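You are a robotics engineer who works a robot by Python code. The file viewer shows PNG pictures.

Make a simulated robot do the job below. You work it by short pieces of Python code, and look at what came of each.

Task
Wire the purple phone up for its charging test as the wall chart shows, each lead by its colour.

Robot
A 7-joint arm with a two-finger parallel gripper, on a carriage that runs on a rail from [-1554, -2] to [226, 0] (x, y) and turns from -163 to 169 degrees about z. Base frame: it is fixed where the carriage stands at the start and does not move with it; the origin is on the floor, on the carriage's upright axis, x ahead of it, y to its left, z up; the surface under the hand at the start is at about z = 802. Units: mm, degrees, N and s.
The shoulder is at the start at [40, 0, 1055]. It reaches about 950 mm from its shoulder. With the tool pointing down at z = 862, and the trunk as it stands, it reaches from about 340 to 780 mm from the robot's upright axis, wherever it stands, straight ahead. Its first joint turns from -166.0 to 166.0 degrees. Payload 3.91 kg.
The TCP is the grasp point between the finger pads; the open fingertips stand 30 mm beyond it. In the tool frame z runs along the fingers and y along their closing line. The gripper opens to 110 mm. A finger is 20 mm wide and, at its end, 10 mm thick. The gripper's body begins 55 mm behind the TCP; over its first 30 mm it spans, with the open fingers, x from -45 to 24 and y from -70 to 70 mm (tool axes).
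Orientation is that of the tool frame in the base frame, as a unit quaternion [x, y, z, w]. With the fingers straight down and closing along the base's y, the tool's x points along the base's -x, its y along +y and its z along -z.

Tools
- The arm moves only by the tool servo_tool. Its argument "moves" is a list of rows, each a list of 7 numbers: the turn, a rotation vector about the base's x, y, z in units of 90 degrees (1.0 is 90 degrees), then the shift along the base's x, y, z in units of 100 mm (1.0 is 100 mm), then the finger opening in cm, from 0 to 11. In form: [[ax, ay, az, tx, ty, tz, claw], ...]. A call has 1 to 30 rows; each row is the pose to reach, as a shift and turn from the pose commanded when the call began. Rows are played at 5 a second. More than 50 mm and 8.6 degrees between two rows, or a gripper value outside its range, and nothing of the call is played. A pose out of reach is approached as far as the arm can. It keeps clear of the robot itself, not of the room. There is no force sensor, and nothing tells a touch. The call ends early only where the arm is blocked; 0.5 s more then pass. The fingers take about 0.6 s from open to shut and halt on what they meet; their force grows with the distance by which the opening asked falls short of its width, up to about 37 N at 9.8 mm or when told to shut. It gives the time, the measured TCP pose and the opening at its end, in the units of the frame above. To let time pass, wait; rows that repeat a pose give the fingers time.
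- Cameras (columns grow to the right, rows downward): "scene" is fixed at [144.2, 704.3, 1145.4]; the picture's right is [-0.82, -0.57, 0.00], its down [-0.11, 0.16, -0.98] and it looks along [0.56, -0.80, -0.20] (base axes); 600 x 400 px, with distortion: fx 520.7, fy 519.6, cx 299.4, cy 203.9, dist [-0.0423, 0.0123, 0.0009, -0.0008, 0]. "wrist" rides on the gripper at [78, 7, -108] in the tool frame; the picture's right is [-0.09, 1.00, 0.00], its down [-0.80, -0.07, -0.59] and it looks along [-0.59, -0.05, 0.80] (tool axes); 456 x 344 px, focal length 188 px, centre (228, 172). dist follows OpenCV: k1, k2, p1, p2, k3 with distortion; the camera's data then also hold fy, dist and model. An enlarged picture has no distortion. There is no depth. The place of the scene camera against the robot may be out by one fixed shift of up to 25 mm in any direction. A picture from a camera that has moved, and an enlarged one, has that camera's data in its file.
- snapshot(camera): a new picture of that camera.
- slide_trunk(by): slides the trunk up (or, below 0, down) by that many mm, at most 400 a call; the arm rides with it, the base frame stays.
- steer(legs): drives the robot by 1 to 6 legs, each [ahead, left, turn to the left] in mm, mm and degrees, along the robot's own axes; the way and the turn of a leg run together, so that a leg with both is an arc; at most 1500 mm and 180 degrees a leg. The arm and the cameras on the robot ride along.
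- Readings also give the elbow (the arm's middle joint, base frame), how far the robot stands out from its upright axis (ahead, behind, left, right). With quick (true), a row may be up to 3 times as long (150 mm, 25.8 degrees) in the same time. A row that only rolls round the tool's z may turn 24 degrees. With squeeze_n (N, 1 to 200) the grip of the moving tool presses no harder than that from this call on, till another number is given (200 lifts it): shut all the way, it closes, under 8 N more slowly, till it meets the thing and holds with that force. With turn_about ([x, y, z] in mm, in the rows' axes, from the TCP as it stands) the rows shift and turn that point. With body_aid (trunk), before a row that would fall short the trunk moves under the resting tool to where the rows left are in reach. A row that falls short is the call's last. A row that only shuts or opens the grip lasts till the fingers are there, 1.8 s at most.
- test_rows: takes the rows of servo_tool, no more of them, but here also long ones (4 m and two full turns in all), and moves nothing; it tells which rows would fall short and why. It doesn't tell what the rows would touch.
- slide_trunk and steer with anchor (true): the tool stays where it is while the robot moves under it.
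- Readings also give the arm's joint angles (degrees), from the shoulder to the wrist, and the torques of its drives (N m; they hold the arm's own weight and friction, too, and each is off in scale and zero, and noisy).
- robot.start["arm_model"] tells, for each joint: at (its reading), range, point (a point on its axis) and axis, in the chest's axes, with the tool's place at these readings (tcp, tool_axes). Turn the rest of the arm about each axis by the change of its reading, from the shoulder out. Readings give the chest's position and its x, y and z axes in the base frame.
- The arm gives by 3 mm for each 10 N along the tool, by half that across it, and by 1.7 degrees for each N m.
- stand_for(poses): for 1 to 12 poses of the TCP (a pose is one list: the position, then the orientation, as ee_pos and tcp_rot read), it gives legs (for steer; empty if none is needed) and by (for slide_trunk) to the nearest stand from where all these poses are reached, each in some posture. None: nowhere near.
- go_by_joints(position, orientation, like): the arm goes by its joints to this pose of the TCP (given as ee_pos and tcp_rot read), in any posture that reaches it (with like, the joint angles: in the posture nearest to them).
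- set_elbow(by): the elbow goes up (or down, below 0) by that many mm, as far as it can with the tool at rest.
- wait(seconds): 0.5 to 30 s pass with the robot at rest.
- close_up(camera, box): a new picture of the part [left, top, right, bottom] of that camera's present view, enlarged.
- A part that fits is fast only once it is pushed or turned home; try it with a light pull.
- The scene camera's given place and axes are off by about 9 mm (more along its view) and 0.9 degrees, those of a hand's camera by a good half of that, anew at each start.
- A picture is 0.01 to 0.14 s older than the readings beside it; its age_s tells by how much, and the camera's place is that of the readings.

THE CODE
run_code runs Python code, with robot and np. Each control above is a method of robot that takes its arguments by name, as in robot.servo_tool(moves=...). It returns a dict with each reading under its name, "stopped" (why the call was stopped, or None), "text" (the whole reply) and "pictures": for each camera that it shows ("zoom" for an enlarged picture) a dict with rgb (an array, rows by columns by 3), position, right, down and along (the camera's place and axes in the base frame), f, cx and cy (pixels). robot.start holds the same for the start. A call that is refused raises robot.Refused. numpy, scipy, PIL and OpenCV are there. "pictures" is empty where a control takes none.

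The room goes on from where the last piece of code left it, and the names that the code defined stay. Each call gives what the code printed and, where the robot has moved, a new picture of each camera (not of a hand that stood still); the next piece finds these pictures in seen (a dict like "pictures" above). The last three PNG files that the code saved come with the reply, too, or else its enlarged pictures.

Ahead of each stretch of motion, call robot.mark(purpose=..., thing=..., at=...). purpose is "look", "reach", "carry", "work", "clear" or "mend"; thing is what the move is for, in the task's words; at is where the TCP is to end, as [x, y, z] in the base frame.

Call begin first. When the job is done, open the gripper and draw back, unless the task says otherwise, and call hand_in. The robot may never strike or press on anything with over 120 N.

Request:
begin()

```text
The code runs in /workdir/runs/start0.
time: 0.0
ee_pos: [541.3, 119.5, 1079.6]
tcp_rot: [0.0, 1.0, 0.001, 0.0]
gripper_width: 109.8
joint angles: [-19.9, 21.1, -8.4, 93.0, 3.3, 66.1, 10.6]
joint torques: [1.7, -16.72, -0.13, -7.2, 0.02, 0.2, 0.14]
elbow: [204.3, 52.5, 1399.0]
trunk travel left (down, up): [-500.0, 90.0]
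robot x, y, heading: [-1.4, 4.0, -0.2]
stands out: [589.0, 1764.0, 241.0, 209.0]
chest position: [0.1, -0.3, 1054.6]
chest axes: [[1.0, 0.0, 0.0], [0.0, 1.0, 0.0], [0.0, 0.0, 1.0]]
at 0 s; pictures: scene, wrist
```

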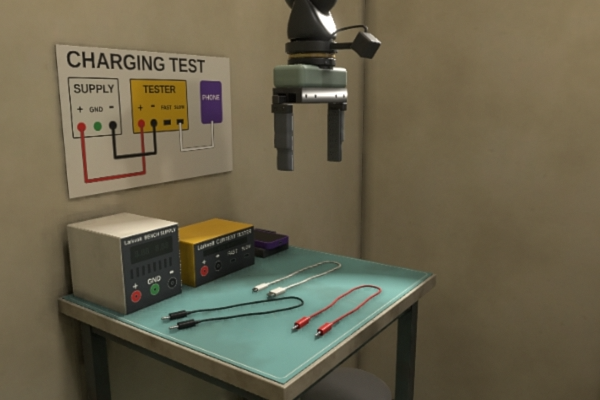

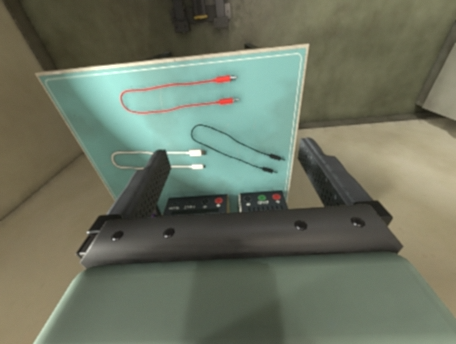

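```python
import json
for k,v in robot.start.items():
    if k=='pictures':
        for c,p in v.items():
            print(c,{a:(b if a!='rgb' else b.shape) for a,b in p.items()})
    else: print(k,v)
r=robot.close_up(camera='scene',box=[45,35,245,205])
r=robot.close_up(camera='scene',box=[60,205,210,325])
r=robot.close_up(camera='scene',box=[175,205,305,295])
print(r['text'])
```

```text
stopped None
text time: 0.0
ee_pos: [541.3, 119.5, 1079.6]
tcp_rot: [0.0, 1.0, 0.001, 0.0]
gripper_width: 109.8
joint angles: [-19.9, 21.1, -8.4, 93.0, 3.3, 66.1, 10.6]
joint torques: [1.7, -16.72, -0.13, -7.2, 0.02, 0.2, 0.14]
elbow: [204.3, 52.5, 1399.0]
trunk travel left (down, up): [-500.0, 90.0]
robot x, y, heading: [-1.4, 4.0, -0.2]
stands out: [589.0, 1764.0, 241.0, 209.0]
chest position: [0.1, -0.3, 1054.6]
chest axes: [[1.0, 0.0, 0.0], [0.0, 1.0, 0.0], [0.0, 0.0, 1.0]]
time 0.0
ee_pos [541.3, 119.5, 1079.6]
tcp_rot [0.0, 1.0, 0.001, 0.0]
gripper_width 109.8
joint angles [-19.9, 21.1, -8.4, 93.0, 3.3, 66.1, 10.6]
joint torques [1.7, -16.72, -0.13, -7.2, 0.02, 0.2, 0.14]
elbow [204.3, 52.5, 1399.0]
trunk travel left (down, up) [-500.0, 90.0]
robot x, y, heading [-1.4, 4.0, -0.2]
stands out [589.0, 1764.0, 241.0, 209.0]
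chest position [0.1, -0.3, 1054.6]
chest axes [[1.0, 0.0, 0.0], [0.0, 1.0, 0.0], [0.0, 0.0, 1.0]]
scene {'position': array([ 144.2,  704.3, 1145.4]), 'right': array([-0.8208, -0.5712,  0.    ]), 'down': array([-0.1129,  0.1622, -0.9803]), 'along': array([ 0.56  , -0.8046, -0.1976]), 'f': 520.7, 'cx': 299.4, 'cy': 203.9, 'fy': 519.6, 'dist': array([-0.0423,  0.0123,  0.0009, -0.0008,  0.    ]), 'model': 'radial', 'age_s': 0.112, 'rgb': (400, 600, 3)}
wrist {'position': array([ 463.4,  126.3, 1188. ]), 'right': array([ 8.690e-02,  9.962e-01, -1.000e-04]), 'down': array([ 0.802 , -0.07  ,  0.5932]), 'along': array([ 0.5909, -0.0516, -0.8051]), 'f': 188.4, 'cx': 228.0, 'cy': 172.0, 'age_s': 0.133, 'rgb': (344, 456, 3)}
arm_model {'at': [-19.86, 21.12, -8.44, 92.99, 3.31, 66.13, 10.65], 'range': [[-164.0, 164.0], [-84.0, 118.0], [-147.0, 147.0], [2.0, 147.0], [-164.0, 164.0], [-115.0, 115.0], [-172.0, 172.0]], 'point': [[40.0, 0.0, -160.0], [40.0, 0.0, 0.0], [78.6, 14.0, 106.3], [203.5, 53.2, 341.0], [321.6, 77.6, 328.9], [541.6, 118.9, 229.8], [541.6, 118.9, 159.8]], 'axis': [[0.0, 0.0, -1.0], [-0.3398, 0.9405, 0.0], [0.339, 0.1225, 0.9328], [-0.2074, 0.9768, -0.0529], [0.8987, 0.1689, -0.4047], [-0.1847, 0.9828, -0.0001], [0.0, -0.0001, -1.0]], 'slides': [False, False, False, False, False, False, False], 'tcp': [541.6, 118.9, 24.8], 'tool_axes': [[-1.0, 0.0, 0.0], [0.0, 1.0, -0.0001], [0.0, -0.0001, -1.0]]}
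4.38 times; it has an f, cx and cy of its own
at 0 s; pictures: 002_zoom.png, 003_zoom.png, 004_zoom.png
```

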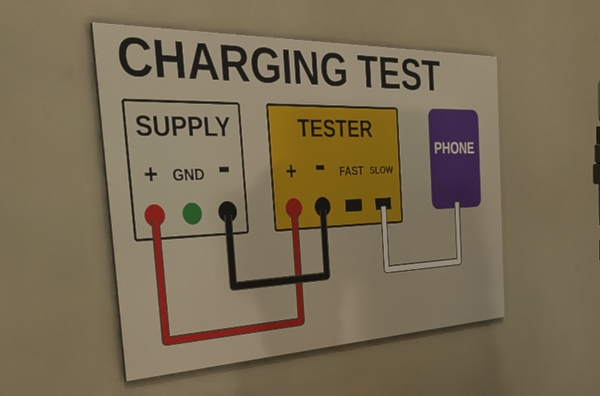

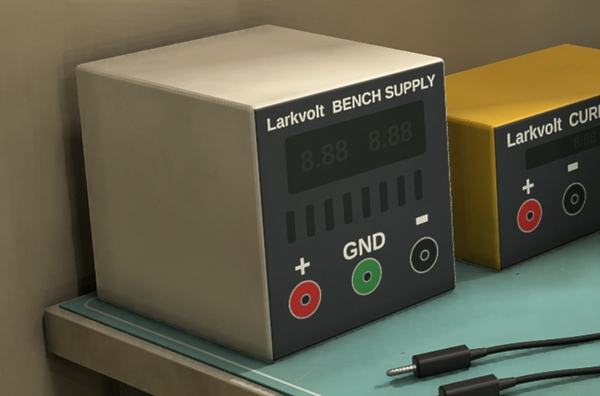

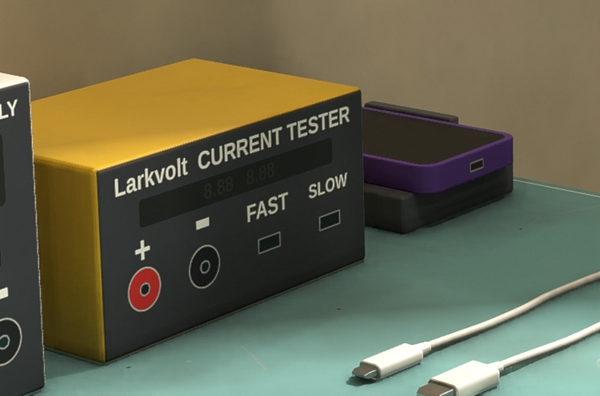

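```python
Z={}
Z['a']=robot.close_up(camera='scene',box=[240,255,350,310])['pictures']['zoom']
Z['b']=robot.close_up(camera='scene',box=[150,285,310,345])['pictures']['zoom']
Z['c']=robot.close_up(camera='scene',box=[280,275,400,350])['pictures']['zoom']
for k in Z: print({a:(b if a!='rgb' else b.shape) for a,b in Z[k].items()})
```

```text
{'position': array([ 144.2,  704.3, 1145.4]), 'right': array([-0.8208, -0.5712,  0.    ]), 'down': array([-0.1129,  0.1622, -0.9803]), 'along': array([ 0.56  , -0.8046, -0.1976]), 'f': 2835.3, 'cx': 323.7, 'cy': -231.8, 'age_s': 0.112, 'rgb': (396, 600, 3)}
{'position': array([ 144.2,  704.3, 1145.4]), 'right': array([-0.8208, -0.5712,  0.    ]), 'down': array([-0.1129,  0.1622, -0.9803]), 'along': array([ 0.56  , -0.8046, -0.1976]), 'f': 1942.6, 'cx': 560.0, 'cy': -219.0, 'age_s': 0.112, 'rgb': (396, 600, 3)}
{'position': array([ 144.2,  704.3, 1145.4]), 'right': array([-0.8208, -0.5712,  0.    ]), 'down': array([-0.1129,  0.1622, -0.9803]), 'along': array([ 0.56  , -0.8046, -0.1976]), 'f': 2591.9, 'cx': 96.6, 'cy': -345.4, 'age_s': 0.112, 'rgb': (396, 600, 3)}
at 0 s; pictures: 005_zoom.png, 006_zoom.png, 007_zoom.png
```

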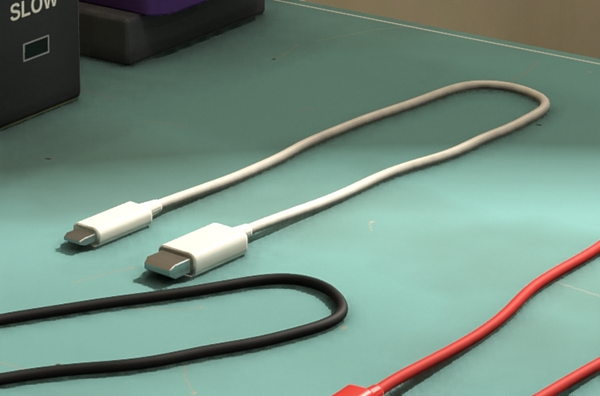

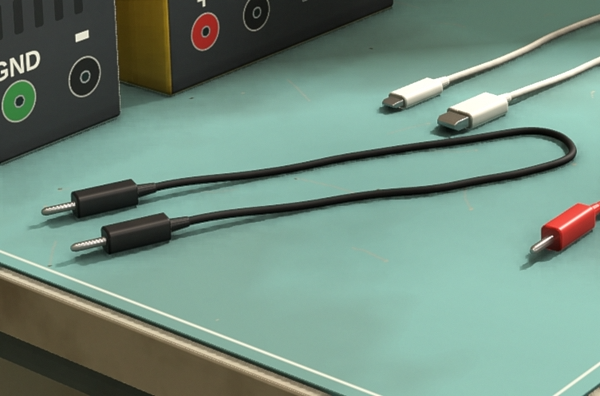

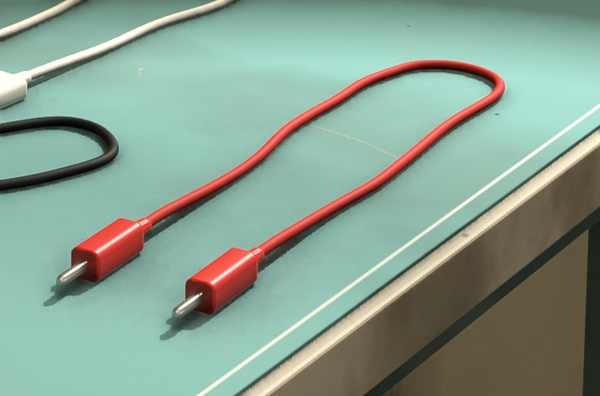

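```python
Z['wa']=robot.close_up(camera='wrist',box=[110,60,250,130])['pictures']['zoom']
Z['wb']=robot.close_up(camera='wrist',box=[165,115,305,220])['pictures']['zoom']
Z['wc']=robot.close_up(camera='wrist',box=[100,130,240,220])['pictures']['zoom']
for k in ['wa','wb','wc']: print({a:(b if a!='rgb' else b.shape) for a,b in Z[k].items()})
```

```text
{'position': array([ 463.4,  126.3, 1188. ]), 'right': array([ 8.690e-02,  9.962e-01, -1.000e-04]), 'down': array([ 0.802 , -0.07  ,  0.5932]), 'along': array([ 0.5909, -0.0516, -0.8051]), 'f': 613.6, 'cx': 384.3, 'cy': 422.8, 'age_s': 0.133, 'rgb': (344, 456, 3)}
{'position': array([ 463.4,  126.3, 1188. ]), 'right': array([ 8.690e-02,  9.962e-01, -1.000e-04]), 'down': array([ 0.802 , -0.07  ,  0.5932]), 'along': array([ 0.5909, -0.0516, -0.8051]), 'f': 613.6, 'cx': 205.2, 'cy': 186.7, 'age_s': 0.133, 'rgb': (344, 456, 3)}
{'position': array([ 463.4,  126.3, 1188. ]), 'right': array([ 8.690e-02,  9.962e-01, -1.000e-04]), 'down': array([ 0.802 , -0.07  ,  0.5932]), 'along': array([ 0.5909, -0.0516, -0.8051]), 'f': 613.6, 'cx': 416.9, 'cy': 162.2, 'age_s': 0.133, 'rgb': (344, 456, 3)}
at 0 s; pictures: 008_zoom.png, 009_zoom.png, 010_zoom.png
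```

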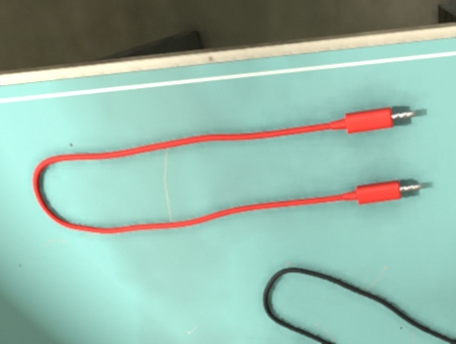

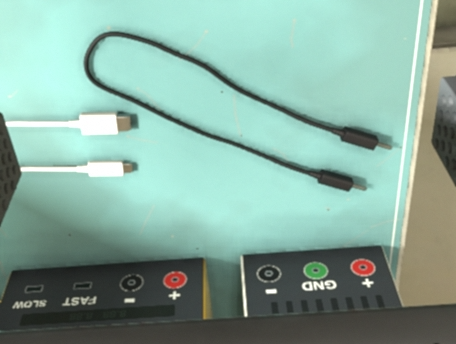

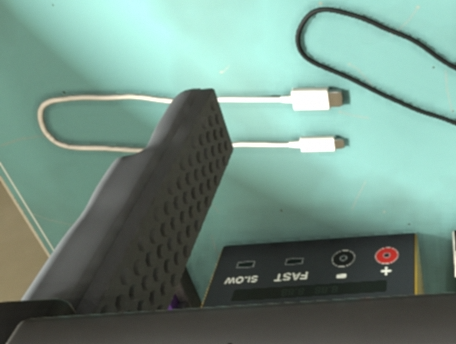

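```python
import cv2
from PIL import Image, ImageDraw
from scipy.spatial.transform import Rotation as R
np.set_printoptions(precision=2,suppress=True,linewidth=150)
def ray(p,u,v):
    if 'dist' in p and p.get('dist') is not None:
        K=np.array([[p['f'],0,p['cx']],[0,p.get('fy',p['f']),p['cy']],[0,0,1]])
        x,y=cv2.undistortPoints(np.array([[[u,v]]],float),K,np.array(p['dist']))[0,0]
    else:
        x=(u-p['cx'])/p['f'];y=(v-p['cy'])/p['f']
    d=np.array(p['along'])+x*np.array(p['right'])+y*np.array(p['down'])
    return np.array(p['position'],float),d/np.linalg.norm(d)
def onz(p,u,v,z):
    o,d=ray(p,u,v);return o+d*(z-o[2])/d[2]
def tri(obs):
    A=np.zeros((3,3));b=np.zeros(3);rs=[]
    for p,u,v in obs:
        o,d=ray(p,u,v);M=np.eye(3)-np.outer(d,d);A+=M;b+=M@o;rs.append((o,M))
    X=np.linalg.solve(A,b)
    return X,[round(float(np.linalg.norm(M@(X-o))),1) for o,M in rs]
def proj(p,X):
    d=np.array(X,float)-p['position'];z=d@p['along']
    return np.array([p['cx']+p['f']*(d@p['right'])/z,p['cy']+p['f']*(d@p['down'])/z])
Z['sup']=robot.close_up(camera='scene',box=[60,205,210,325])['pictures']['zoom']
Z['tes']=robot.close_up(camera='scene',box=[175,205,305,295])['pictures']['zoom']
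pts={
'sup+':[(Z['sup'],305,299),(Z['wb'],363,267)],
'supG':[(Z['sup'],367,276),(Z['wb'],316,270)],
'sup-':[(Z['sup'],424,255),(Z['wb'],269,273)],
'tes+':[(Z['tes'],144,289),(Z['wb'],175,280)],
'tes-':[(Z['tes'],204,267),(Z['wb'],131,283)],
'fast':[(Z['tes'],269,243),(Z['wb'],82,285.5)],
'slow':[(Z['tes'],329,220),(Z['wb'],34,288.5)],
'supBL':[(Z['sup'],273,360),(Z['wb'],382,246)],
'supBR':[(Z['sup'],455,289),(Z['wb'],242,255)],
'tesBL':[(Z['tes'],106,361),(Z['wb'],203,258)],
'r1tip':[(Z['c'],58,280),(Z['wa'],420,186)],
'r2tip':[(Z['c'],174,313),(Z['wa'],413,114)],
'r1back':[(Z['c'],143,225),(Z['wa'],357,195)],
'r2back':[(Z['c'],256,255),(Z['wa'],346,123)],
'b1tip':[(Z['b'],42,211),(Z['wb'],366,188)],
'b2tip':[(Z['b'],71,247),(Z['wb'],391,147)],
'Atip':[(Z['a'],155,268),(Z['wb'],131,123)],
'Ctip':[(Z['a'],72,240),(Z['wb'],132,168)],
}
for k,o in pts.items(): print(k,*tri(o))
```

```text
sup+ [800.28 217.3  842.59] [3.2, 3.2]
supG [799.03 181.04 843.47] [3.5, 3.5]
sup- [798.45 144.79 843.85] [3.7, 3.7]
tes+ [797.07  71.58 845.46] [4.5, 4.5]
tes- [796.78  37.03 845.69] [4.8, 4.8]
fast [795.01  -1.28 846.6 ] [5.1, 5.1]
slow [793.42 -38.85 847.86] [5.4, 5.4]
supBL [801.55 237.16 818.31] [3.7, 3.7]
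supBR [799.94 124.65 818.97] [4.6, 4.6]
tesBL [798.59  93.02 820.72] [4.8, 4.8]
r1tip [560.41 135.52 819.08] [5.7, 5.7]
r2tip [522.04 133.52 818.12] [6.1, 6.1]
r1back [558.82  97.8  823.37] [8.1, 8.1]
r2back [520.53  95.89 822.25] [8.4, 8.4]
b1tip [740.56 219.97 820.82] [3.4, 3.4]
b2tip [706.14 235.25 820.07] [3.5, 3.5]
Atip [667.17  54.36 821.88] [6.1, 6.1]
Ctip [704.46  49.28 821.65] [6.0, 6.0]
at 0 s; pictures: 011_zoom.png, 012_zoom.png
```

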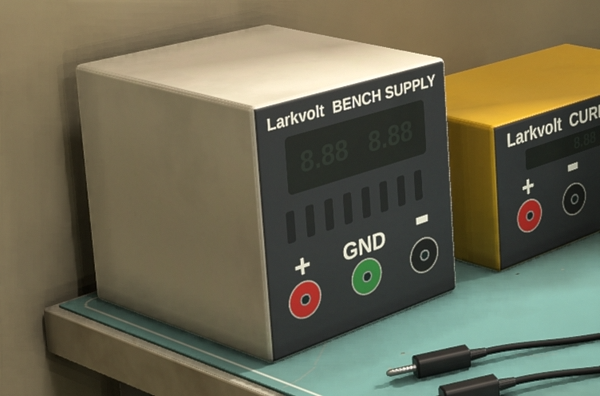

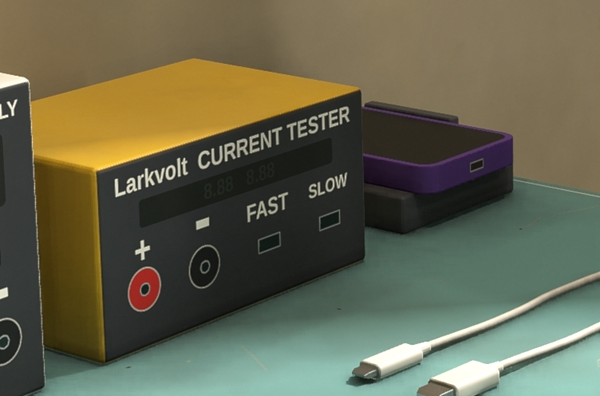

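```python
Z['grip']=robot.close_up(camera='scene',box=[230,20,410,180])['pictures']['zoom']
Z['ftips']=robot.close_up(camera='scene',box=[260,115,360,181])['pictures']['zoom']
Z['ph']=robot.close_up(camera='scene',box=[215,215,305,275])['pictures']['zoom']
for k in ['grip','ftips','ph']: print({a:(b if a!='rgb' else b.shape) for a,b in Z[k].items()})
```

```text
{'position': array([ 144.2,  704.3, 1145.4]), 'right': array([-0.82, -0.57,  0.  ]), 'down': array([-0.11,  0.16, -0.98]), 'along': array([ 0.56, -0.8 , -0.2 ]), 'f': 1272.5, 'cx': 248.9, 'cy': 454.1, 'age_s': 0.112, 'rgb': (396, 600, 3)}
{'position': array([ 144.2,  704.3, 1145.4]), 'right': array([-0.82, -0.57,  0.  ]), 'down': array([-0.11,  0.16, -0.98]), 'along': array([ 0.56, -0.8 , -0.2 ]), 'f': 3106.5, 'cx': 236.4, 'cy': 532.8, 'age_s': 0.112, 'rgb': (396, 600, 3)}
{'position': array([ 144.2,  704.3, 1145.4]), 'right': array([-0.82, -0.57,  0.  ]), 'down': array([-0.11,  0.16, -0.98]), 'along': array([ 0.56, -0.8 , -0.2 ]), 'f': 3421.5, 'cx': 559.0, 'cy': -73.1, 'age_s': 0.112, 'rgb': (396, 600, 3)}
at 0 s; pictures: 013_zoom.png, 014_zoom.png, 015_zoom.png
```

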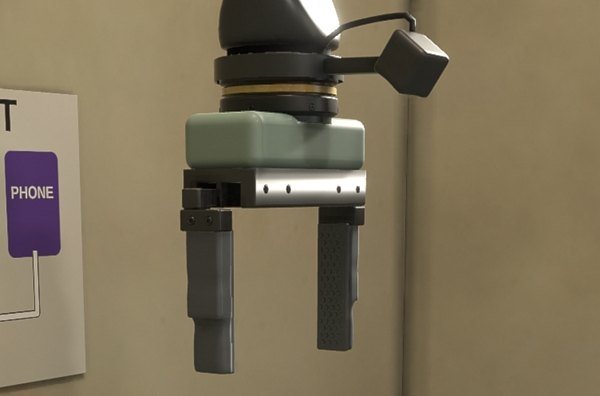

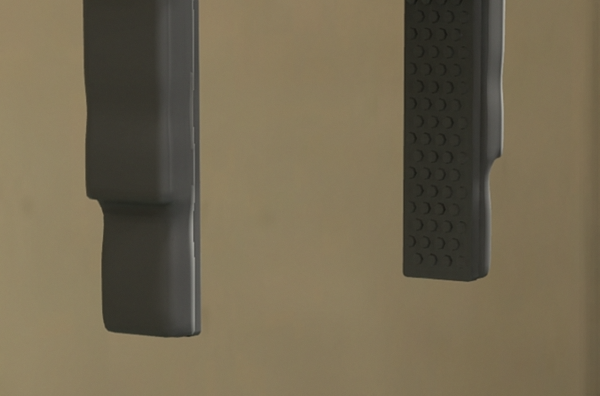

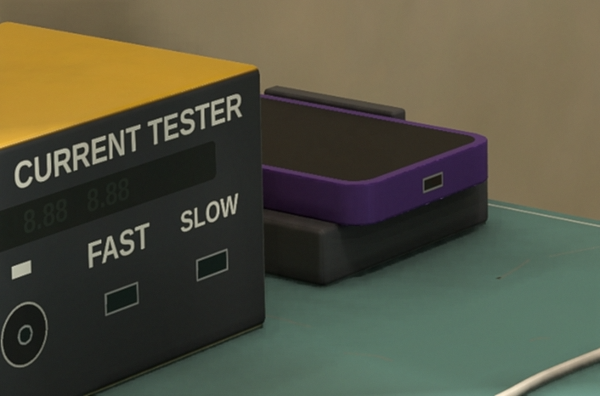

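```python
S0=robot.start
T0=(np.array(S0['ee_pos']),R.from_quat(S0['tcp_rot']))
def t2b(T,p): return T[0]+T[1].apply(p)
for p in [(-10,65,30),(10,65,30),(10,55,30),(-10,-55,30),(10,-55,30),(10,-65,30)]:
    print(p,proj(Z['ftips'],t2b(T0,p)),proj(S0['pictures']['wrist'],t2b(T0,p)))
for p in [(24,50,-55),(24,-50,-55),(-45,50,-55),(-45,-50,-55),(78,7,-108),(0,0,-55)]:
    print(p,proj(Z['grip'],t2b(T0,p)))
Z['wfl']=robot.close_up(camera='wrist',box=[120,135,196,192])['pictures']['zoom']
Z['wfr']=robot.close_up(camera='wrist',box=[280,125,356,182])['pictures']['zoom']
for k in ['wfl','wfr']:
    print({a:(b if a!='rgb' else b.shape) for a,b in Z[k].items()})
    for p in [(-10,55,30),(10,65,30),(10,55,30),(-10,-55,30),(10,-55,30),(10,-65,30)]:
        print(p,proj(Z[k],t2b(T0,p)))
print(repr(S0['pictures']['wrist']['right'].tolist()),S0['ee_pos'],S0['tcp_rot'])
```

```text
(-10, 65, 30) [ 62.3  362.41] [305.23 153.66]
(10, 65, 30) [137.31 370.22] [309.17 131.84]
(10, 55, 30) [165.33 364.68] [296.28 132.85]
(-10, -55, 30) [363.94 305.6 ] [167.12 163.69]
(10, -55, 30) [433.8  311.55] [160.35 143.54]
(10, -65, 30) [455.1  307.34] [148.5  144.47]
(24, 50, -55) [247.51 219.22]
(24, -50, -55) [348.35 217.17]
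(-45, 50, -55) [141.62 217.99]
(-45, -50, -55) [248.54 216.17]
(78, 7, -108) [385.57 111.33]
(0, 0, -55) [263.84 217.74]
{'position': array([ 463.4,  126.3, 1188. ]), 'right': array([ 0.09,  1.  , -0.  ]), 'down': array([ 0.8 , -0.07,  0.59]), 'along': array([ 0.59, -0.05, -0.81]), 'f': 1130.3, 'cx': 648.0, 'cy': 223.0, 'age_s': 0.133, 'rgb': (344, 456, 3)}
(-10, 55, 30) [1039.76  118.14]
(10, 65, 30) [1134.98  -17.96]
(10, 55, 30) [1057.65  -11.88]
(-10, -55, 30) [282.72 173.17]
(10, -55, 30) [242.15  52.26]
(10, -65, 30) [171.06  57.86]
{'position': array([ 463.4,  126.3, 1188. ]), 'right': array([ 0.09,  1.  , -0.  ]), 'down': array([ 0.8 , -0.07,  0.59]), 'along': array([ 0.59, -0.05, -0.81]), 'f': 1130.3, 'cx': -312.0, 'cy': 283.0, 'age_s': 0.133, 'rgb': (344, 456, 3)}
(-10, 55, 30) [ 79.76 178.14]
(10, 65, 30) [174.98  42.04]
(10, 55, 30) [97.65 48.12]
(-10, -55, 30) [-677.28  233.17]
(10, -55, 30) [-717.85  112.26]
(10, -65, 30) [-788.94  117.86]
[0.0869, 0.9962, -0.0001] [541.3, 119.5, 1079.6] [0.0, 1.0, 0.001, 0.0]
at 0 s; pictures: 016_zoom.png, 017_zoom.png
```

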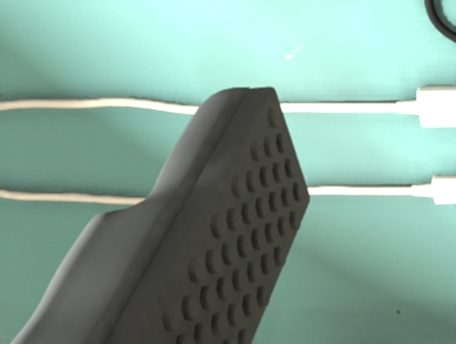

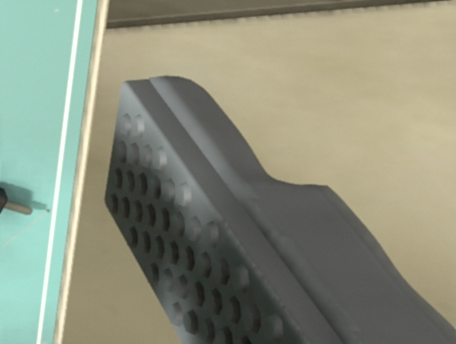

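```python
from scipy.optimize import least_squares
def camR(p): return np.array([p['right'],p['down'],p['along']],float).T
def orth(M):
    U,_,Vt=np.linalg.svd(M);return U@Vt
W0=S0['pictures']['wrist']
# nominal mount (tool frame)
_Rt=R.from_matrix(orth(np.array(S0['arm_model']['tool_axes']).T))
MR=_Rt.as_matrix().T@orth(camR(W0)); MP=T0[1].inv().apply(W0['position']-T0[0])
print(MR,MP)
MP=_Rt.inv().apply(W0['position']-T0[0]);print(MP)
def tool_of(pw):
    Rc=orth(camR(pw));Rt=Rc@MR.T
    return (np.array(pw['position'])-Rt@MP,R.from_matrix(Rt))
def iswrist(p): return np.linalg.norm(np.array(p['position'])-[144.2,704.3,1145.4])>1
CAL=np.zeros(12)
def cor(p,c=None):
    c=CAL if c is None else c
    q=dict(p);Rc=orth(camR(p))
    d=c[:6] if iswrist(p) else c[6:12]
    q['position']=np.array(p['position'])+Rc@d[:3]
    Rn=Rc@R.from_rotvec(np.radians(d[3:])).as_matrix()
    q['right'],q['down'],q['along']=Rn.T
    return q
OBS=[]   # (pic,name,u,v,sigma_px)
TOBS=[]  # (pic,T,toolpoint,u,v,sigma) ; toolpoint=(sx,y,z): x=sx*padhalf
for k,o in pts.items():
    for p,u,v in o: OBS.append((p,k,u,v,1.5 if not k.endswith(('back','Atip','Ctip')) else 4))
T0=tool_of(W0)
TOBS+=[(Z['wfl'],T0,(1,-54.9),274,88,2),(Z['wfl'],T0,(-1,-54.9),309,197,2),(Z['wfr'],T0,(1,54.9),124,81,2),(Z['wfr'],T0,(-1,54.9),106,201,2),
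       (Z['ftips'],T0,(-1,-54.9),403,276,2.5),(Z['ftips'],T0,(1,-54.9),470,281,2.5),(Z['ftips'],T0,(1,54.9),201,334,2.5)]
PRI=[]  # functions P->residual list
def BA(verbose=True):
    global CAL,P,EX
    names=sorted({o[1] for o in OBS})
    X0=[]
    for n in names:
        ob=[(cor(o[0]),o[2],o[3]) for o in OBS if o[1]==n]
        X0.append(tri(ob)[0] if len(ob)>1 else onz(*ob[0],810))
    x0=np.r_[CAL,9.0,30.0,np.ravel(X0)]
    def f(x,split=False):
        c=x[:12];Pn=dict(zip(names,x[14:].reshape(-1,3)));cache={}
        def cp(p):
            if id(p) not in cache: cache[id(p)]=cor(p,c)
            return cache[id(p)]
        r1=[(proj(cp(p),Pn[n])-(u,v))/s for p,n,u,v,s in OBS]
        r2=[(proj(cp(p),t2b(T,(tp[0]*x[12],tp[1],x[13])))-(u,v))/s for p,T,tp,u,v,s in TOBS]
        r3=np.r_[c[:3]/3.5,c[3:6]/0.4,c[6:9]/15,c[9:12]/0.7,(x[12]-9.3)/0.7,(x[13]-30)/0.5]
        r4=np.concatenate([np.atleast_1d(g(Pn)) for g in PRI]) if PRI else np.zeros(0)
        if split: return r1,r2,r3,r4
        return np.r_[np.ravel(r1),np.ravel(r2),r3,r4]
    s=least_squares(f,x0,loss='soft_l1',f_scale=2)
    CAL=s.x[:12];EX=s.x[12:14];P=dict(zip(names,s.x[14:].reshape(-1,3)))
    sd=np.sqrt(np.diag(np.linalg.pinv(s.jac.T@s.jac)))
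    if verbose:
        print('cal',CAL,'ex',EX,'cost',s.cost);print('sd',sd[:14])
        r1,r2,r3,r4=f(s.x,True)
        for i,n in enumerate(names): print(n,P[n],sd[14+3*i:17+3*i],[round(float(np.linalg.norm(r)),1) for r,o in zip(r1,OBS) if o[1]==n])
        print('tool',[round(float(np.linalg.norm(r)),1) for r in r2],'pri',r4)
PRI.append(lambda P:[(P['sup+'][2]-P['sup-'][2])/0.2,(P['tes+'][2]-P['slow'][2])/0.5,(P['supBL'][2]-P['tesBL'][2])/1,(P['r1tip'][2]-P['b1tip'][2])/0.7,(P['r2tip'][2]-P['b2tip'][2])/0.7])
BA()
def ori(yaw,tilt):
    # yaw: heading of the plug (tool -x) from base +x ; tilt: fingertips lean forward
    return R.from_euler('z',yaw,degrees=True)*R.from_euler('y',-tilt,degrees=True)*R.from_quat([0,1,0,0])
print(ori(0,25).apply([0,0,1]),ori(90,25).apply([0,0,1]))
poses=[[780,-130,852,*ori(0,0).as_quat()],[780,-40,855,*ori(0,0).as_quat()],[775,217,852,*ori(0,25).as_quat()],[520,105,830,*ori(90,25).as_quat()],[740,195,830,*ori(70,25).as_quat()],[704,30,833,*ori(90,0).as_quat()]]
print(robot.stand_for(poses=[[float(a) for a in p] for p in poses])['text'])
for uv in [(200,30),(180,30),(228,25)]: print(onz(cor(W0),*uv,0),onz(cor(W0),*uv,200))
for uv in [(36,73),(308,44),(291,190)]: print('table',onz(cor(W0),*uv,802))
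```

```text
[[-0.09 -0.8  -0.59]
 [ 1.   -0.07 -0.05]
 [-0.   -0.59  0.81]] [  77.9     7.02 -108.39]
[  77.9     6.79 -108.4 ]
cal [-3.79 -3.87 -0.45  0.01 -0.07  0.18 -2.88  3.95  5.11 -0.21 -0.45 -0.02] ex [ 9.32 29.96] cost 5.305253921318485
sd [0.99 0.87 0.57 0.29 0.31 0.13 3.15 3.22 6.02 0.26 0.26 0.19 0.15 0.5 ]
Atip [675.11  50.77 809.6 ] [3.62 3.46 3.51] [0.0, 0.1]
Ctip [713.96  44.93 808.42] [4.2  3.75 3.69] [0.1, 0.2]
b1tip [748.64 220.56 810.  ] [3.22 1.88 2.69] [0.3, 0.6]
b2tip [712.91 236.31 809.9 ] [2.87 1.81 2.64] [0.3, 0.6]
fast [810.81  -9.47 831.06] [4.54 3.1  3.3 ] [0.1, 0.1]
r1back [562.18  96.06 813.76] [2.4  2.72 3.12] [0.6, 1.2]
r1tip [564.41 135.18 810.06] [1.51 1.4  2.6 ] [0.4, 0.7]
r2back [523.14  94.44 813.67] [2.1  2.59 3.05] [0.7, 1.3]
r2tip [525.15 133.33 809.96] [1.3  1.32 2.57] [0.2, 0.4]
slow [810.46 -49.28 831.44] [4.45 3.29 3.16] [0.3, 0.2]
sup+ [810.66 217.41 830.98] [3.86 1.99 2.79] [0.0, 0.1]
sup- [810.53 142.75 830.98] [3.86 2.02 2.8 ] [0.1, 0.1]
supBL [811.13 237.65 806.66] [4.03 2.13 3.08] [0.3, 0.5]
supBR [812.01 121.97 805.41] [4.19 2.24 3.26] [0.3, 0.4]
supG [810.22 180.14 831.24] [3.91 2.   2.88] [0.0, 0.0]
tes+ [810.74  66.89 831.38] [4.27 2.42 3.12] [0.2, 0.1]
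tes- [811.6   30.63 830.78] [4.34 2.7  3.16] [0.0, 0.1]
tesBL [811.32  89.21 806.62] [4.1  2.33 3.13] [0.2, 0.4]
tool [0.5, 0.4, 0.2, 0.3, 0.2, 0.3, 0.3] pri [ 0.   -0.1   0.04  0.1   0.08]
[ 0.42  0.   -0.91] [ 0.    0.42 -0.91]
legs: [[150.5, 0.2, 0.0]]
by: 0.0
[434.   -15.31   0.  ] [438.33   7.99 200.  ]
[ 424.93 -115.43    0.  ] [430.8  -75.25 200.  ]
[426.94 126.67   0.  ] [432.47 126.02 200.  ]
table [ 486.3  -230.96  802.  ]
table [486.46 256.27 802.  ]
table [817.65 263.04 802.  ]
at 0 s; pictures: scene, wrist
```

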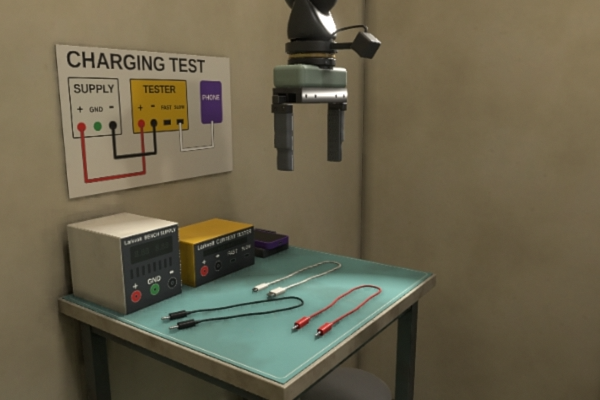

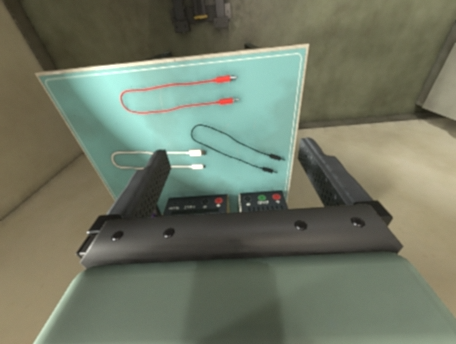

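```python
robot.mark(purpose='reach',thing='white lead, phone plug',at=[714,24,834])
r=robot.steer(legs=[[140,0,0]])
print(r['text'])
def zoom(cam,box): return robot.close_up(camera=cam,box=[float(b) for b in box])['pictures']['zoom']
W1=r['pictures'].get('wrist') or robot.snapshot(camera='wrist')['pictures']['wrist']
print(tool_of(W1)[0],tool_of(W1)[1].as_quat())
```

```text
time: 1.5
ee_pos: [680.2, 119.9, 1079.9]
tcp_rot: [0.0, 1.0, 0.001, 0.0]
gripper_width: 109.8
joint angles: [-19.9, 21.1, -8.4, 93.0, 3.3, 66.1, 10.6]
joint torques: [1.47, -16.52, -0.19, -7.08, -0.02, 0.14, 0.16]
elbow: [342.8, 52.0, 1395.3]
trunk travel left (down, up): [-500.0, 90.0]
robot x, y, heading: [139.1, -0.1, -0.2]
stands out: [589.0, 1903.0, 241.0, 209.0]
chest position: [138.9, 0.6, 1054.0]
chest axes: [[1.0, 0.0, -0.0002], [0.0, 1.0, 0.0], [0.0002, 0.0, 1.0]]
[ 679.65  119.79 1079.82] [ 0.  1. -0.  0.]
at 1 s; pictures: scene, wrist
```

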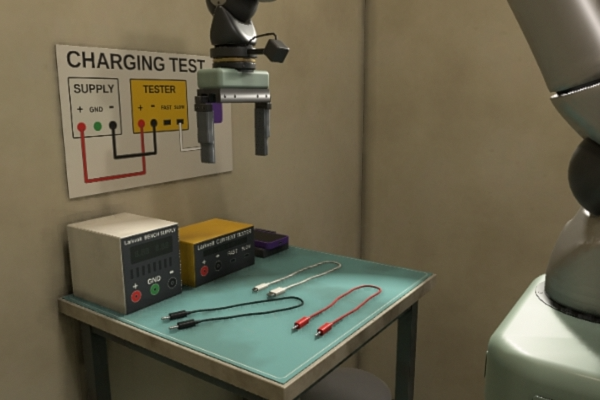

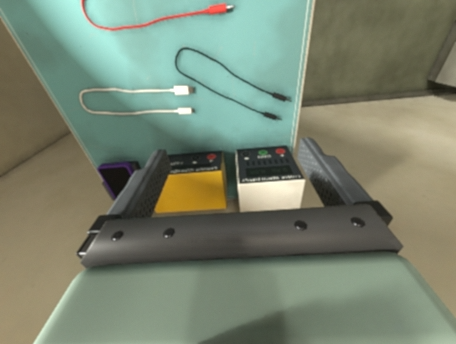

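```python
T1=tool_of(W1)
Z['w1pan']=zoom('wrist',[160,125,300,230])
Z['w1ph']=zoom('wrist',[85,140,161,197])
Z['w1usb']=zoom('wrist',[150,72,226,129])
```

```text
at 1 s; pictures: 023_zoom.png, 024_zoom.png, 025_zoom.png
```

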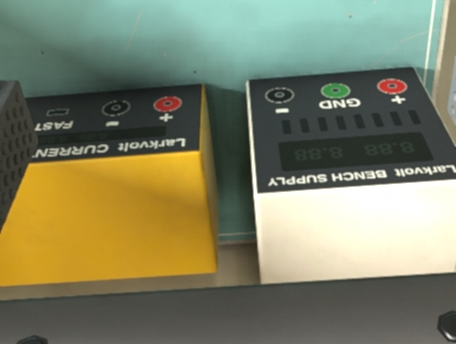

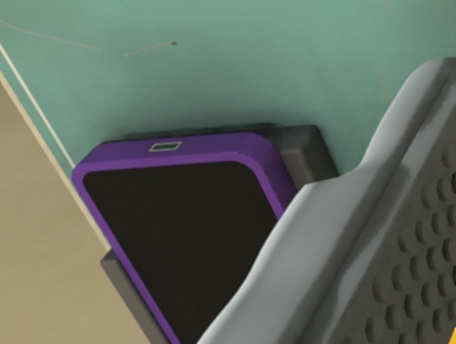

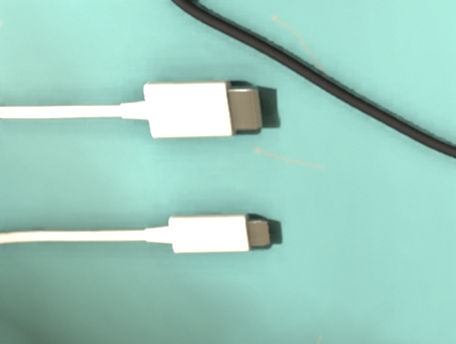

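```python
Z['ftips1']=zoom('scene',[185,110,285,176])
Z['w1blk']=zoom('wrist',[235,75,311,132])
Z['w1red']=zoom('wrist',[180,0,256,57])
```

```text
at 1 s; pictures: 026_zoom.png, 027_zoom.png, 028_zoom.png
```

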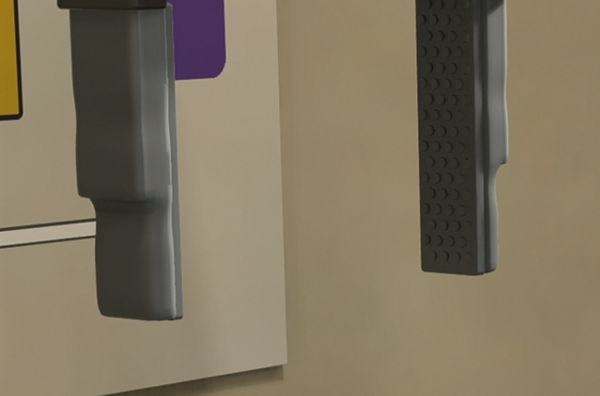

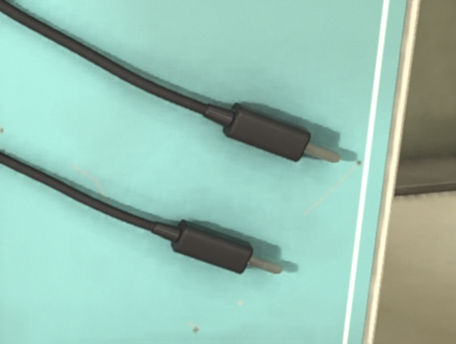

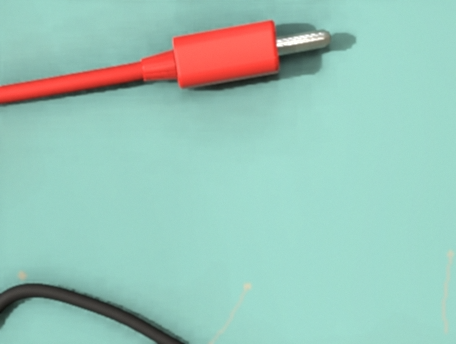

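```python
def add(k,n,u,v,s=1.5): OBS.append((Z[k],n,u,v,s))
add('w1pan','sup+',392,86.5);add('w1pan','supG',335.5,90.5);add('w1pan','sup-',279.5,94.5);add('w1pan','tes+',168,103.5);add('w1pan','tes-',116,107);add('w1pan','fast',58,111.5)
add('w1pan','supBL',416,67);add('w1pan','supBR',247,80);add('w1pan','tesBL',204,84)
add('w1ph','phone',165.5,146.5);add('ph','phone',432.5,182);add('tes','phone',476.5,165)
add('ph','slow',212,266);add('ph','fast',122,299)
add('w1ph','sp1',174,43);add('ph','sp1',499,278);add('a','sp1',274,59)
add('w1pan','sp2',43,50);add('wfl','sp2',399,312);add('tes','sp2',339,309);add('a','sp2',48,158)
add('w1blk','b2tip',340,159);add('w1blk','b1tip',283,270);add('w1red','r1tip',331,38)
add('w1usb','Atip',260,108,4);add('w1usb','Ctip',270,233,4)
add('w1pan','supTR',257,194);add('sup','supTR',444,58)
add('w1pan','tesTL',200,151);add('tes','tesTL',96,171)
TOBS+=[(Z['ftips1'],T1,(-1,-54.9),422,271,2.5),(Z['ftips1'],T1,(1,-54.9),476,275,2.5),(Z['ftips1'],T1,(1,54.9),183,318,2.5)]
PRI.append(lambda P:[(P['sp1'][2]-P['sp2'][2])/0.2])
BA()
```

```text
cal [-3.92 -4.26 -0.92 -0.15 -0.03  0.02 -0.31  3.75 -4.78 -0.29 -0.69  0.09] ex [ 9.34 29.97] cost 16.619236774186376
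sd [0.64 0.56 0.55 0.16 0.19 0.12 1.75 2.17 2.33 0.16 0.13 0.13 0.15 0.5 ]
Atip [679.41  49.22 805.12] [1.31 1.48 1.89] [0.1, 0.2, 0.1]
Ctip [718.9   44.13 804.23] [1.52 1.62 2.  ] [0.4, 0.1, 0.4]
b1tip [753.6  222.14 806.03] [0.91 0.99 1.14] [0.3, 1.3, 0.3]
b2tip [717.37 237.8  805.79] [0.86 0.98 1.15] [0.4, 1.3, 0.2]
fast [816.44 -10.64 827.51] [1.34 1.51 1.38] [0.3, 0.3, 0.1, 0.1]
phone [ 817.33 -163.83  827.62] [1.48 2.11 1.68] [0.0, 0.0, 0.0]
r1back [563.95  95.43 809.67] [2.12 2.61 2.18] [0.6, 1.2]
r1tip [566.71 135.8  806.03] [0.78 0.86 1.04] [1.7, 1.8, 1.9]
r2back [524.33  93.63 809.51] [1.91 2.5  2.1 ] [0.8, 1.4]
r2tip [526.29 133.04 805.81] [0.83 1.06 1.12] [0.2, 0.3]
slow [816.41 -51.23 827.54] [1.66 1.99 1.38] [0.5, 0.2, 0.3]
sp1 [ 787.12 -159.93  800.82] [1.23 1.91 1.45] [0.4, 0.5, 0.3]
sp2 [783.04 -18.57 800.85] [1.26 1.42 1.44] [1.0, 0.5, 0.1, 0.5]
sup+ [816.6  218.89 827.27] [1.21 1.11 1.31] [0.4, 0.8, 0.4]
sup- [816.36 143.22 827.27] [1.23 1.15 1.32] [0.4, 0.5, 0.4]
supBL [816.54 240.08 803.03] [1.28 1.18 1.41] [0.2, 0.2, 0.6]
supBR [818.21 121.95 801.1 ] [1.4  1.28 1.58] [0.1, 0.4, 0.5]
supG [816.23 181.04 827.48] [1.29 1.13 1.45] [0.3, 0.6, 0.4]
supTR [815.64 123.12 930.67] [1.25 0.94 1.28] [0.4, 0.4]
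tes+ [816.71  66.42 827.55] [1.29 1.25 1.36] [0.2, 0.2, 0.1]
tes- [816.93  30.19 827.29] [1.4  1.39 1.49] [0.3, 0.3, 0.5]
tesBL [816.92  89.77 802.95] [1.32 1.34 1.4 ] [0.4, 0.4, 0.9]
tesTL [816.94  90.09 884.82] [1.26 1.13 1.29] [0.1, 0.0]
tool [1.1, 0.9, 1.0, 0.5, 0.5, 0.4, 0.8, 0.3, 0.4, 0.9] pri [ 0.    0.03  0.07  0.01  0.03 -0.18]
at 1 s; pictures: none, as the robot has not moved
```

```python
def Zc(k,u,v,z): return onz(cor(Z[k]),u,v,z)
def body(k,cs,z):
    Q=np.array([Zc(k,u,v,z) for u,v in cs]) # back1,front1,front2,back2
    f=(Q[1]+Q[2])/2;b=(Q[0]+Q[3])/2;d=f-b
    print('centre',Q.mean(0),'front',f,'len %.1f wid %.1f head %.1f'%(np.linalg.norm(d),(np.linalg.norm(Q[0]-Q[3])+np.linalg.norm(Q[1]-Q[2]))/2,np.degrees(np.arctan2(d[1],d[0]))))
    return Q.mean(0),f,np.degrees(np.arctan2(d[1],d[0]))
body('w1usb',[(169,217),(247,214),(249,251),(172,253)],807.5)
body('w1usb',[(144,84),(227,82),(232,135),(151,137)],809.5)
body('w1blk',[(181,221),(254,245),(243,274),(171,249)],809)
body('w1blk',[(234,103),(312,132),(298,162),(223,134)],809)
body('w1red',[(173,37),(274,20),(279,71),(179,88)],809)
from scipy.spatial.transform import Slerp
from scipy.interpolate import CubicSpline
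def cur(r):
    return (np.array(r['ee_pos'],float),R.from_quat(r['tcp_rot']))
CMD=[np.array(T1[0]),T1[1],11.0]
def plan(wps,vmax=36,wmax=7.5,nmin=1,ease=True):
    """wps: list of (pos,Rot or None,claw or None); smooth path from the commanded pose"""
    ps=[CMD[0]];rs=[CMD[1]];cs=[CMD[2]]
    for p,r_,c in wps:
        ps.append(np.array(p,float));rs.append(rs[-1] if r_ is None else r_);cs.append(cs[-1] if c is None else c)
    L=[max(np.linalg.norm(ps[i+1]-ps[i])/vmax,np.degrees((rs[i+1]*rs[i].inv()).magnitude())/wmax,1e-3) for i in range(len(wps))]
    s=np.r_[0,np.cumsum(L)]
    from scipy.interpolate import PchipInterpolator as PI
    fp=PI(s,np.array(ps)) if len(ps)>2 else (lambda t:ps[0]+(ps[1]-ps[0])*t/s[-1])
    sl=Slerp(s,R.concatenate(rs))
    n=max(nmin,int(np.ceil(s[-1])))
    while True:
        u=np.arange(1,n+1)/n
        if ease and n>=4: u=0.55*u+0.45*(3*u**2-2*u**3)
        t=np.clip(u*s[-1],0,s[-1])
        rows=[];pp=ps[0];pr=rs[0];ok=True
        for ti in t:
            p=fp(ti);r_=sl(ti)
            if np.linalg.norm(p-pp)>min(49,vmax*1.3) or np.degrees((r_*pr.inv()).magnitude())>8.4: ok=False
            pp,pr=p,r_
            rows.append([*(np.degrees((r_*rs[0].inv()).as_rotvec())/90),*((p-ps[0])/100),float(np.interp(ti,s,cs))])
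        if ok: break
        n+=1
    return [[float(a) for a in w] for w in rows],[ps[-1],rs[-1],cs[-1]]
def go(wps,sq=None,**k):
    global CMD,LAST
    rows,end=plan(wps,**k)
    LAST=robot.servo_tool(moves=rows,**({'squeeze_n':sq} if sq else {}))
    CMD=end
    p,r_=cur(LAST)
    print('rows',len(rows),'t',LAST['time'],'stopped',LAST['stopped'],'pos',p,'err',p-end[0],'roterr',np.degrees((r_*end[1].inv()).as_rotvec()),'grip',LAST['gripper_width'])
    print('joints',LAST['joint angles'],'torq',LAST['joint torques'])
    return LAST
rows,_=plan([([719,24,875],ori(90,0),3.2)])
print(len(rows),robot.test_rows(moves=rows)['text'])
```

```text
centre [716.8   24.69 807.5 ] front [717.54  37.78 807.5 ] len 26.2 wid 12.4 head 86.8
centre [677.1   27.52 809.5 ] front [677.95  40.42 809.5 ] len 25.9 wid 15.7 head 86.2
centre [742.37 196.85 809.  ] front [747.75 209.34 809.  ] len 27.2 wid 10.2 head 66.7
centre [706.12 212.59 809.  ] front [711.65 225.13 809.  ] len 27.4 wid 9.7 head 66.2
centre [568.04 109.63 809.  ] front [567.55 122.5  809.  ] len 25.8 wid 9.9 head 92.2
14 every row is in reach
at 1 s; pictures: scene, wrist
```

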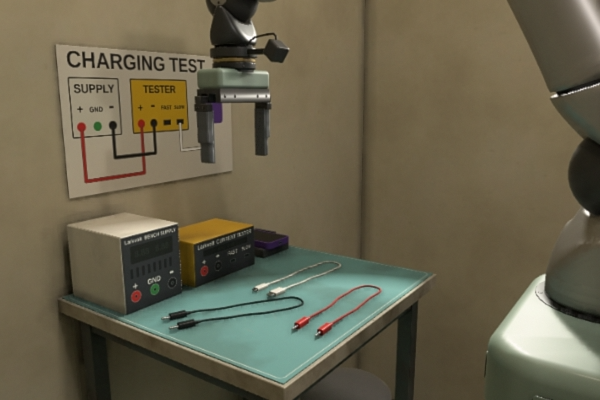

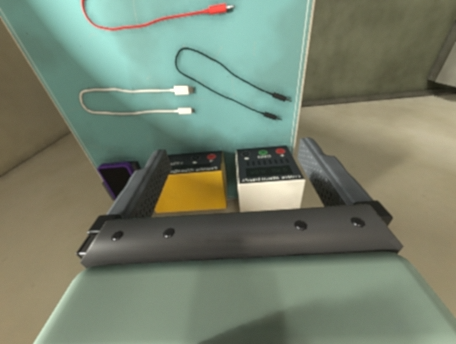

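```python
robot.mark(purpose='reach',thing='white lead, phone plug',at=[716.7,22.7,833])
r=go([([716.7,22.7,858],ori(87,0),3.0)])
W2=robot.snapshot(camera='wrist')['pictures']['wrist'];T2=tool_of(W2);print(T2[0])
Z['w2']=zoom('wrist',[190,110,266,167])
Z['s2']=zoom('scene',[215,245,315,311])
Z['w2b']=zoom('wrist',[150,90,330,220])
```

```text
rows 13 t 4.5 stopped None pos [716.4  22.8 859.5] err [-0.3  0.1  1.5] roterr [-0.16  0.17 -0.08] grip 30.0
joints [4.3, 41.5, 9.1, 99.0, -9.5, 40.4, -77.1] torq [1.48, -20.68, 1.18, -5.65, -0.03, 0.1, 0.19]
[716.22  23.27 860.07]
at 4 s; pictures: scene, wrist, 033_zoom.png, 034_zoom.png, 035_zoom.png
```

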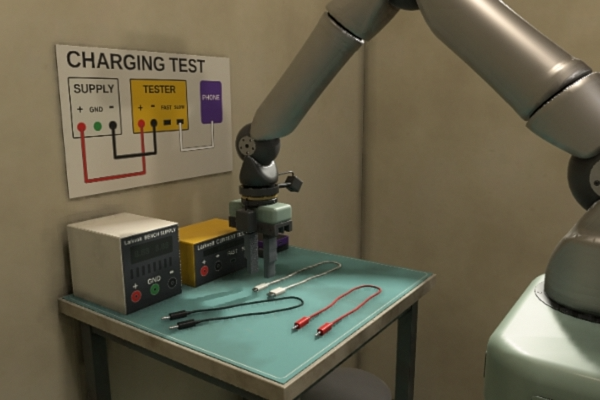

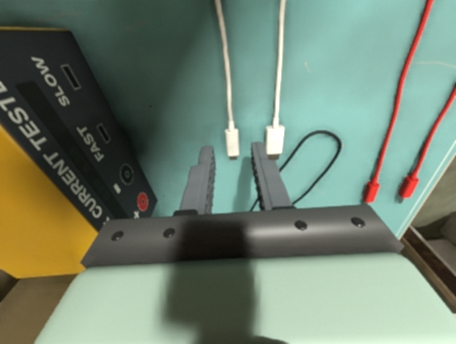

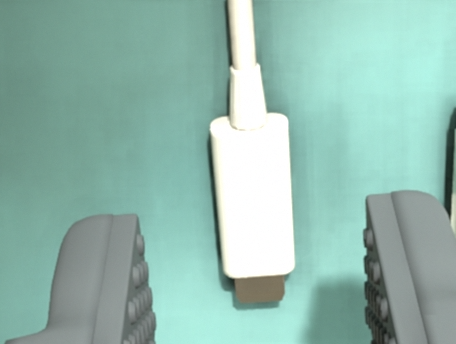

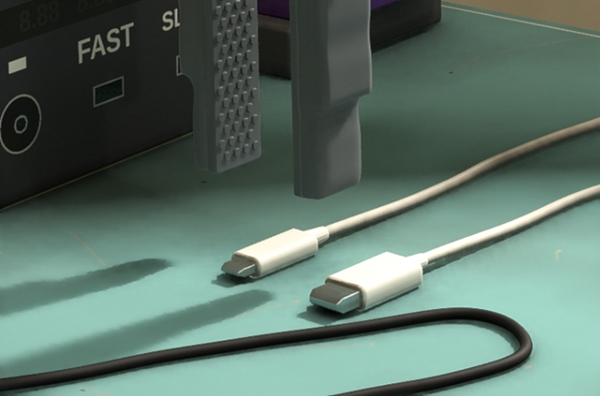

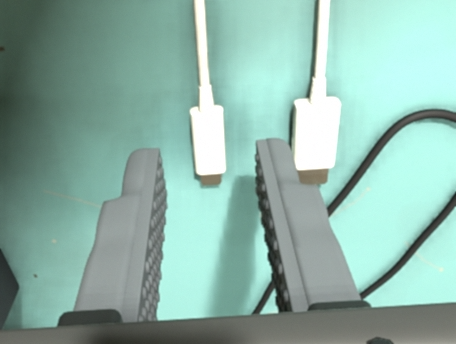

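```python
Z['w2slow']=zoom('wrist',[35,48,111,105])
Z['w2pm']=zoom('wrist',[80,115,200,215])
body('w2',[(210,120),(223,278),(295,273),(288,115)],807)
for k,uv in [('w2',(138,214)),('w2',(366,196))]:
    print(uv,[proj(cor(Z['w2']),t2b(T2,(9.3,y,30))) for y in (-15,15)])
print(tri([(cor(Z['w2']),260,302),(cor(Z['s2']),233,271)]))
```

```text
centre [716.26  25.36 807.  ] front [717.26  39.27 807.  ] len 27.9 wid 11.8 head 85.9
(138, 214) [array([141.75, 213.73]), array([362.52, 196.46])]
(366, 196) [array([141.75, 213.73]), array([362.52, 196.46])]
(array([717.17,  45.05, 805.13]), [0.8, 0.8])
at 4 s; pictures: 037_zoom.png, 038_zoom.png
```

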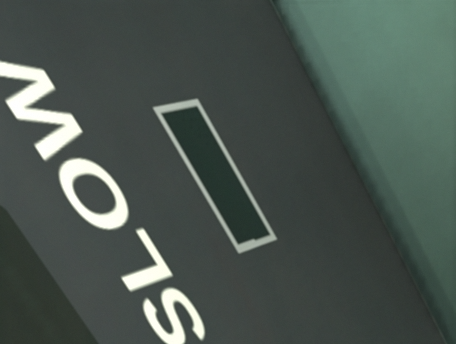

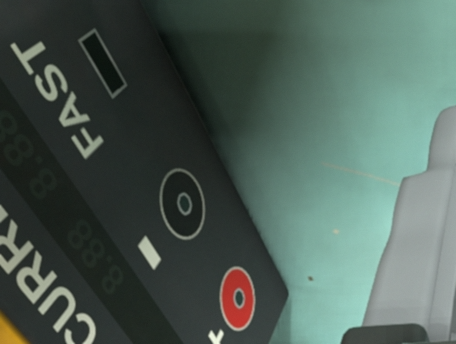

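```python
def diag(c):
    h=[np.r_[p,1.] for p in c];x=np.cross(np.cross(h[0],h[2]),np.cross(h[1],h[3]));return x[:2]/x[2]
cs=[(152,107),(198,98),(277,239),(239,254)]
add('w2slow','slow',*diag(cs),2.5);add('w2pm','fast',*diag([(78,39),(95,28),(127,86),(112,99)]),2);add('w2pm','tes-',183.5,204,2);add('w2pm','tes+',238.5,299,2)
add('w2pm','sp3',311,278,2);add('w1pan','sp3',208,65,2);add('w2b','sp3',36,275,2)
add('s2','sp1',451,73);add('s2','sp2',203,182)
TOBS+=[(Z['w2'],T2,(1,-15.3),138,214,3),(Z['w2'],T2,(1,15.3),366,196,3)]
PRI.append(lambda P:[(P['sp1'][2]-P['sp3'][2])/0.2])
BA()
def onx(p,u,v,x):
    o,d=ray(p,u,v);return o+d*(x-o[0])/d[0]
for c in cs: print(onx(cor(Z['w2slow']),*c,P['slow'][0]))
body('w2',[(210,120),(223,278),(295,273),(288,115)],807)
body('w1usb',[(169,217),(247,214),(249,251),(172,253)],807)
print(tri([(cor(Z['w2']),260,302),(cor(Z['s2']),233,271)]))
```

```text
cal [-4.36 -4.09 -0.96 -0.09  0.11  0.06  0.17  2.94 -4.88 -0.35 -0.73  0.12] ex [ 9.34 29.97] cost 29.200676638413995
sd [0.42 0.4  0.55 0.08 0.12 0.11 1.5  1.89 2.15 0.13 0.11 0.09 0.14 0.5 ]
Atip [679.15  49.85 805.15] [1.18 1.32 1.81] [0.1, 0.3, 0.1]
Ctip [718.61  44.81 804.27] [1.42 1.44 1.9 ] [0.4, 0.1, 0.4]
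b1tip [753.21 222.78 806.25] [0.71 0.8  1.  ] [0.3, 1.3, 0.3]
b2tip [716.98 238.42 806.05] [0.65 0.79 1.01] [0.4, 1.4, 0.2]
fast [815.22  -8.96 827.95] [0.62 0.48 1.  ] [0.4, 0.7, 0.6, 0.1, 0.3]
phone [ 816.87 -162.67  827.51] [1.21 1.36 1.4 ] [0.1, 0.1, 0.1]
r1back [563.66  96.04 809.82] [2.04 2.52 2.14] [0.6, 1.2]
r1tip [566.42 136.31 806.21] [0.46 0.69 0.95] [1.6, 1.7, 1.8]
r2back [524.07  94.2  809.65] [1.81 2.43 2.07] [0.7, 1.3]
r2tip [525.98 133.63 806.04] [0.65 0.87 1.02] [0.2, 0.3]
slow [815.25 -49.55 827.93] [0.67 0.35 1.02] [0.5, 0.5, 0.5, 0.0]
sp1 [ 786.86 -159.02  800.48] [0.93 1.14 1.16] [0.5, 0.2, 0.2, 0.3]
sp2 [782.92 -17.9  800.56] [0.94 0.92 1.14] [1.1, 0.5, 0.3, 0.9, 0.3]
sp3 [806.94  87.91 800.42] [0.85 1.18 1.17] [0.8, 5.6, 0.7]
sup+ [816.17 219.54 827.47] [1.08 0.93 1.06] [0.4, 0.8, 0.4]
sup- [815.89 143.93 827.46] [1.08 0.93 1.06] [0.4, 0.6, 0.4]
supBL [816.07 240.78 803.28] [1.13 0.99 1.13] [0.2, 0.2, 0.6]
supBR [817.74 122.72 801.24] [1.24 1.03 1.36] [0.1, 0.5, 0.5]
supG [815.8  181.71 827.67] [1.16 0.93 1.23] [0.3, 0.7, 0.4]
supTR [815.43 123.53 930.68] [1.22 0.85 1.14] [0.4, 0.4]
tes+ [815.41  67.9  828.08] [0.65 0.68 0.98] [0.3, 0.5, 0.8, 0.6]
tes- [815.44  31.91 828.06] [0.66 0.61 1.03] [0.6, 0.8, 0.7, 0.4]
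tesBL [816.4   90.61 803.13] [1.13 1.04 1.14] [0.4, 0.4, 0.9]
tesTL [816.66  90.63 884.84] [1.19 0.98 1.11] [0.0, 0.0]
tool [1.0, 0.8, 1.0, 0.7, 0.5, 0.5, 0.6, 0.4, 0.4, 0.9, 0.6, 0.3] pri [ 0.02  0.29  0.15 -0.05 -0.02 -0.4   0.26]
[815.25 -56.95 831.48]
[815.25 -56.96 824.38]
[815.25 -42.37 824.48]
[815.25 -42.3  831.4 ]
centre [716.23  25.32 807.  ] front [717.22  39.22 807.  ] len 27.9 wid 11.8 head 85.9
centre [716.7   25.23 807.  ] front [717.43  38.32 807.  ] len 26.2 wid 12.4 head 86.8
(array([717.21,  45.22, 804.9 ]), [0.7, 0.7])
at 4 s; pictures: none, as the robot has not moved
```

```python
def rel(d,rot=None,claw=None):
    return (CMD[0]+np.array(d,float),CMD[1] if rot is None else R.from_rotvec(np.radians(rot))*CMD[1],claw)
r=go([rel([0,0.2,-27],rot=[0.15,-0.15,-0.5],claw=2.4)],vmax=12)
Z['s3']=zoom('scene',[215,250,315,316])
Z['w3']=zoom('wrist',[190,125,266,182])
```

```text
rows 3 t 5.4 stopped None pos [716.8  22.  830.7] err [ 0.1 -0.9 -0.3] roterr [-0.31  0.16  0.42] grip 24.2
joints [4.0, 44.5, 8.7, 98.8, -10.1, 37.6, -76.7] torq [0.71, -19.4, 1.62, -4.51, 0.03, 0.04, 0.19]
at 5 s; pictures: scene, wrist, 040_zoom.png, 041_zoom.png
```

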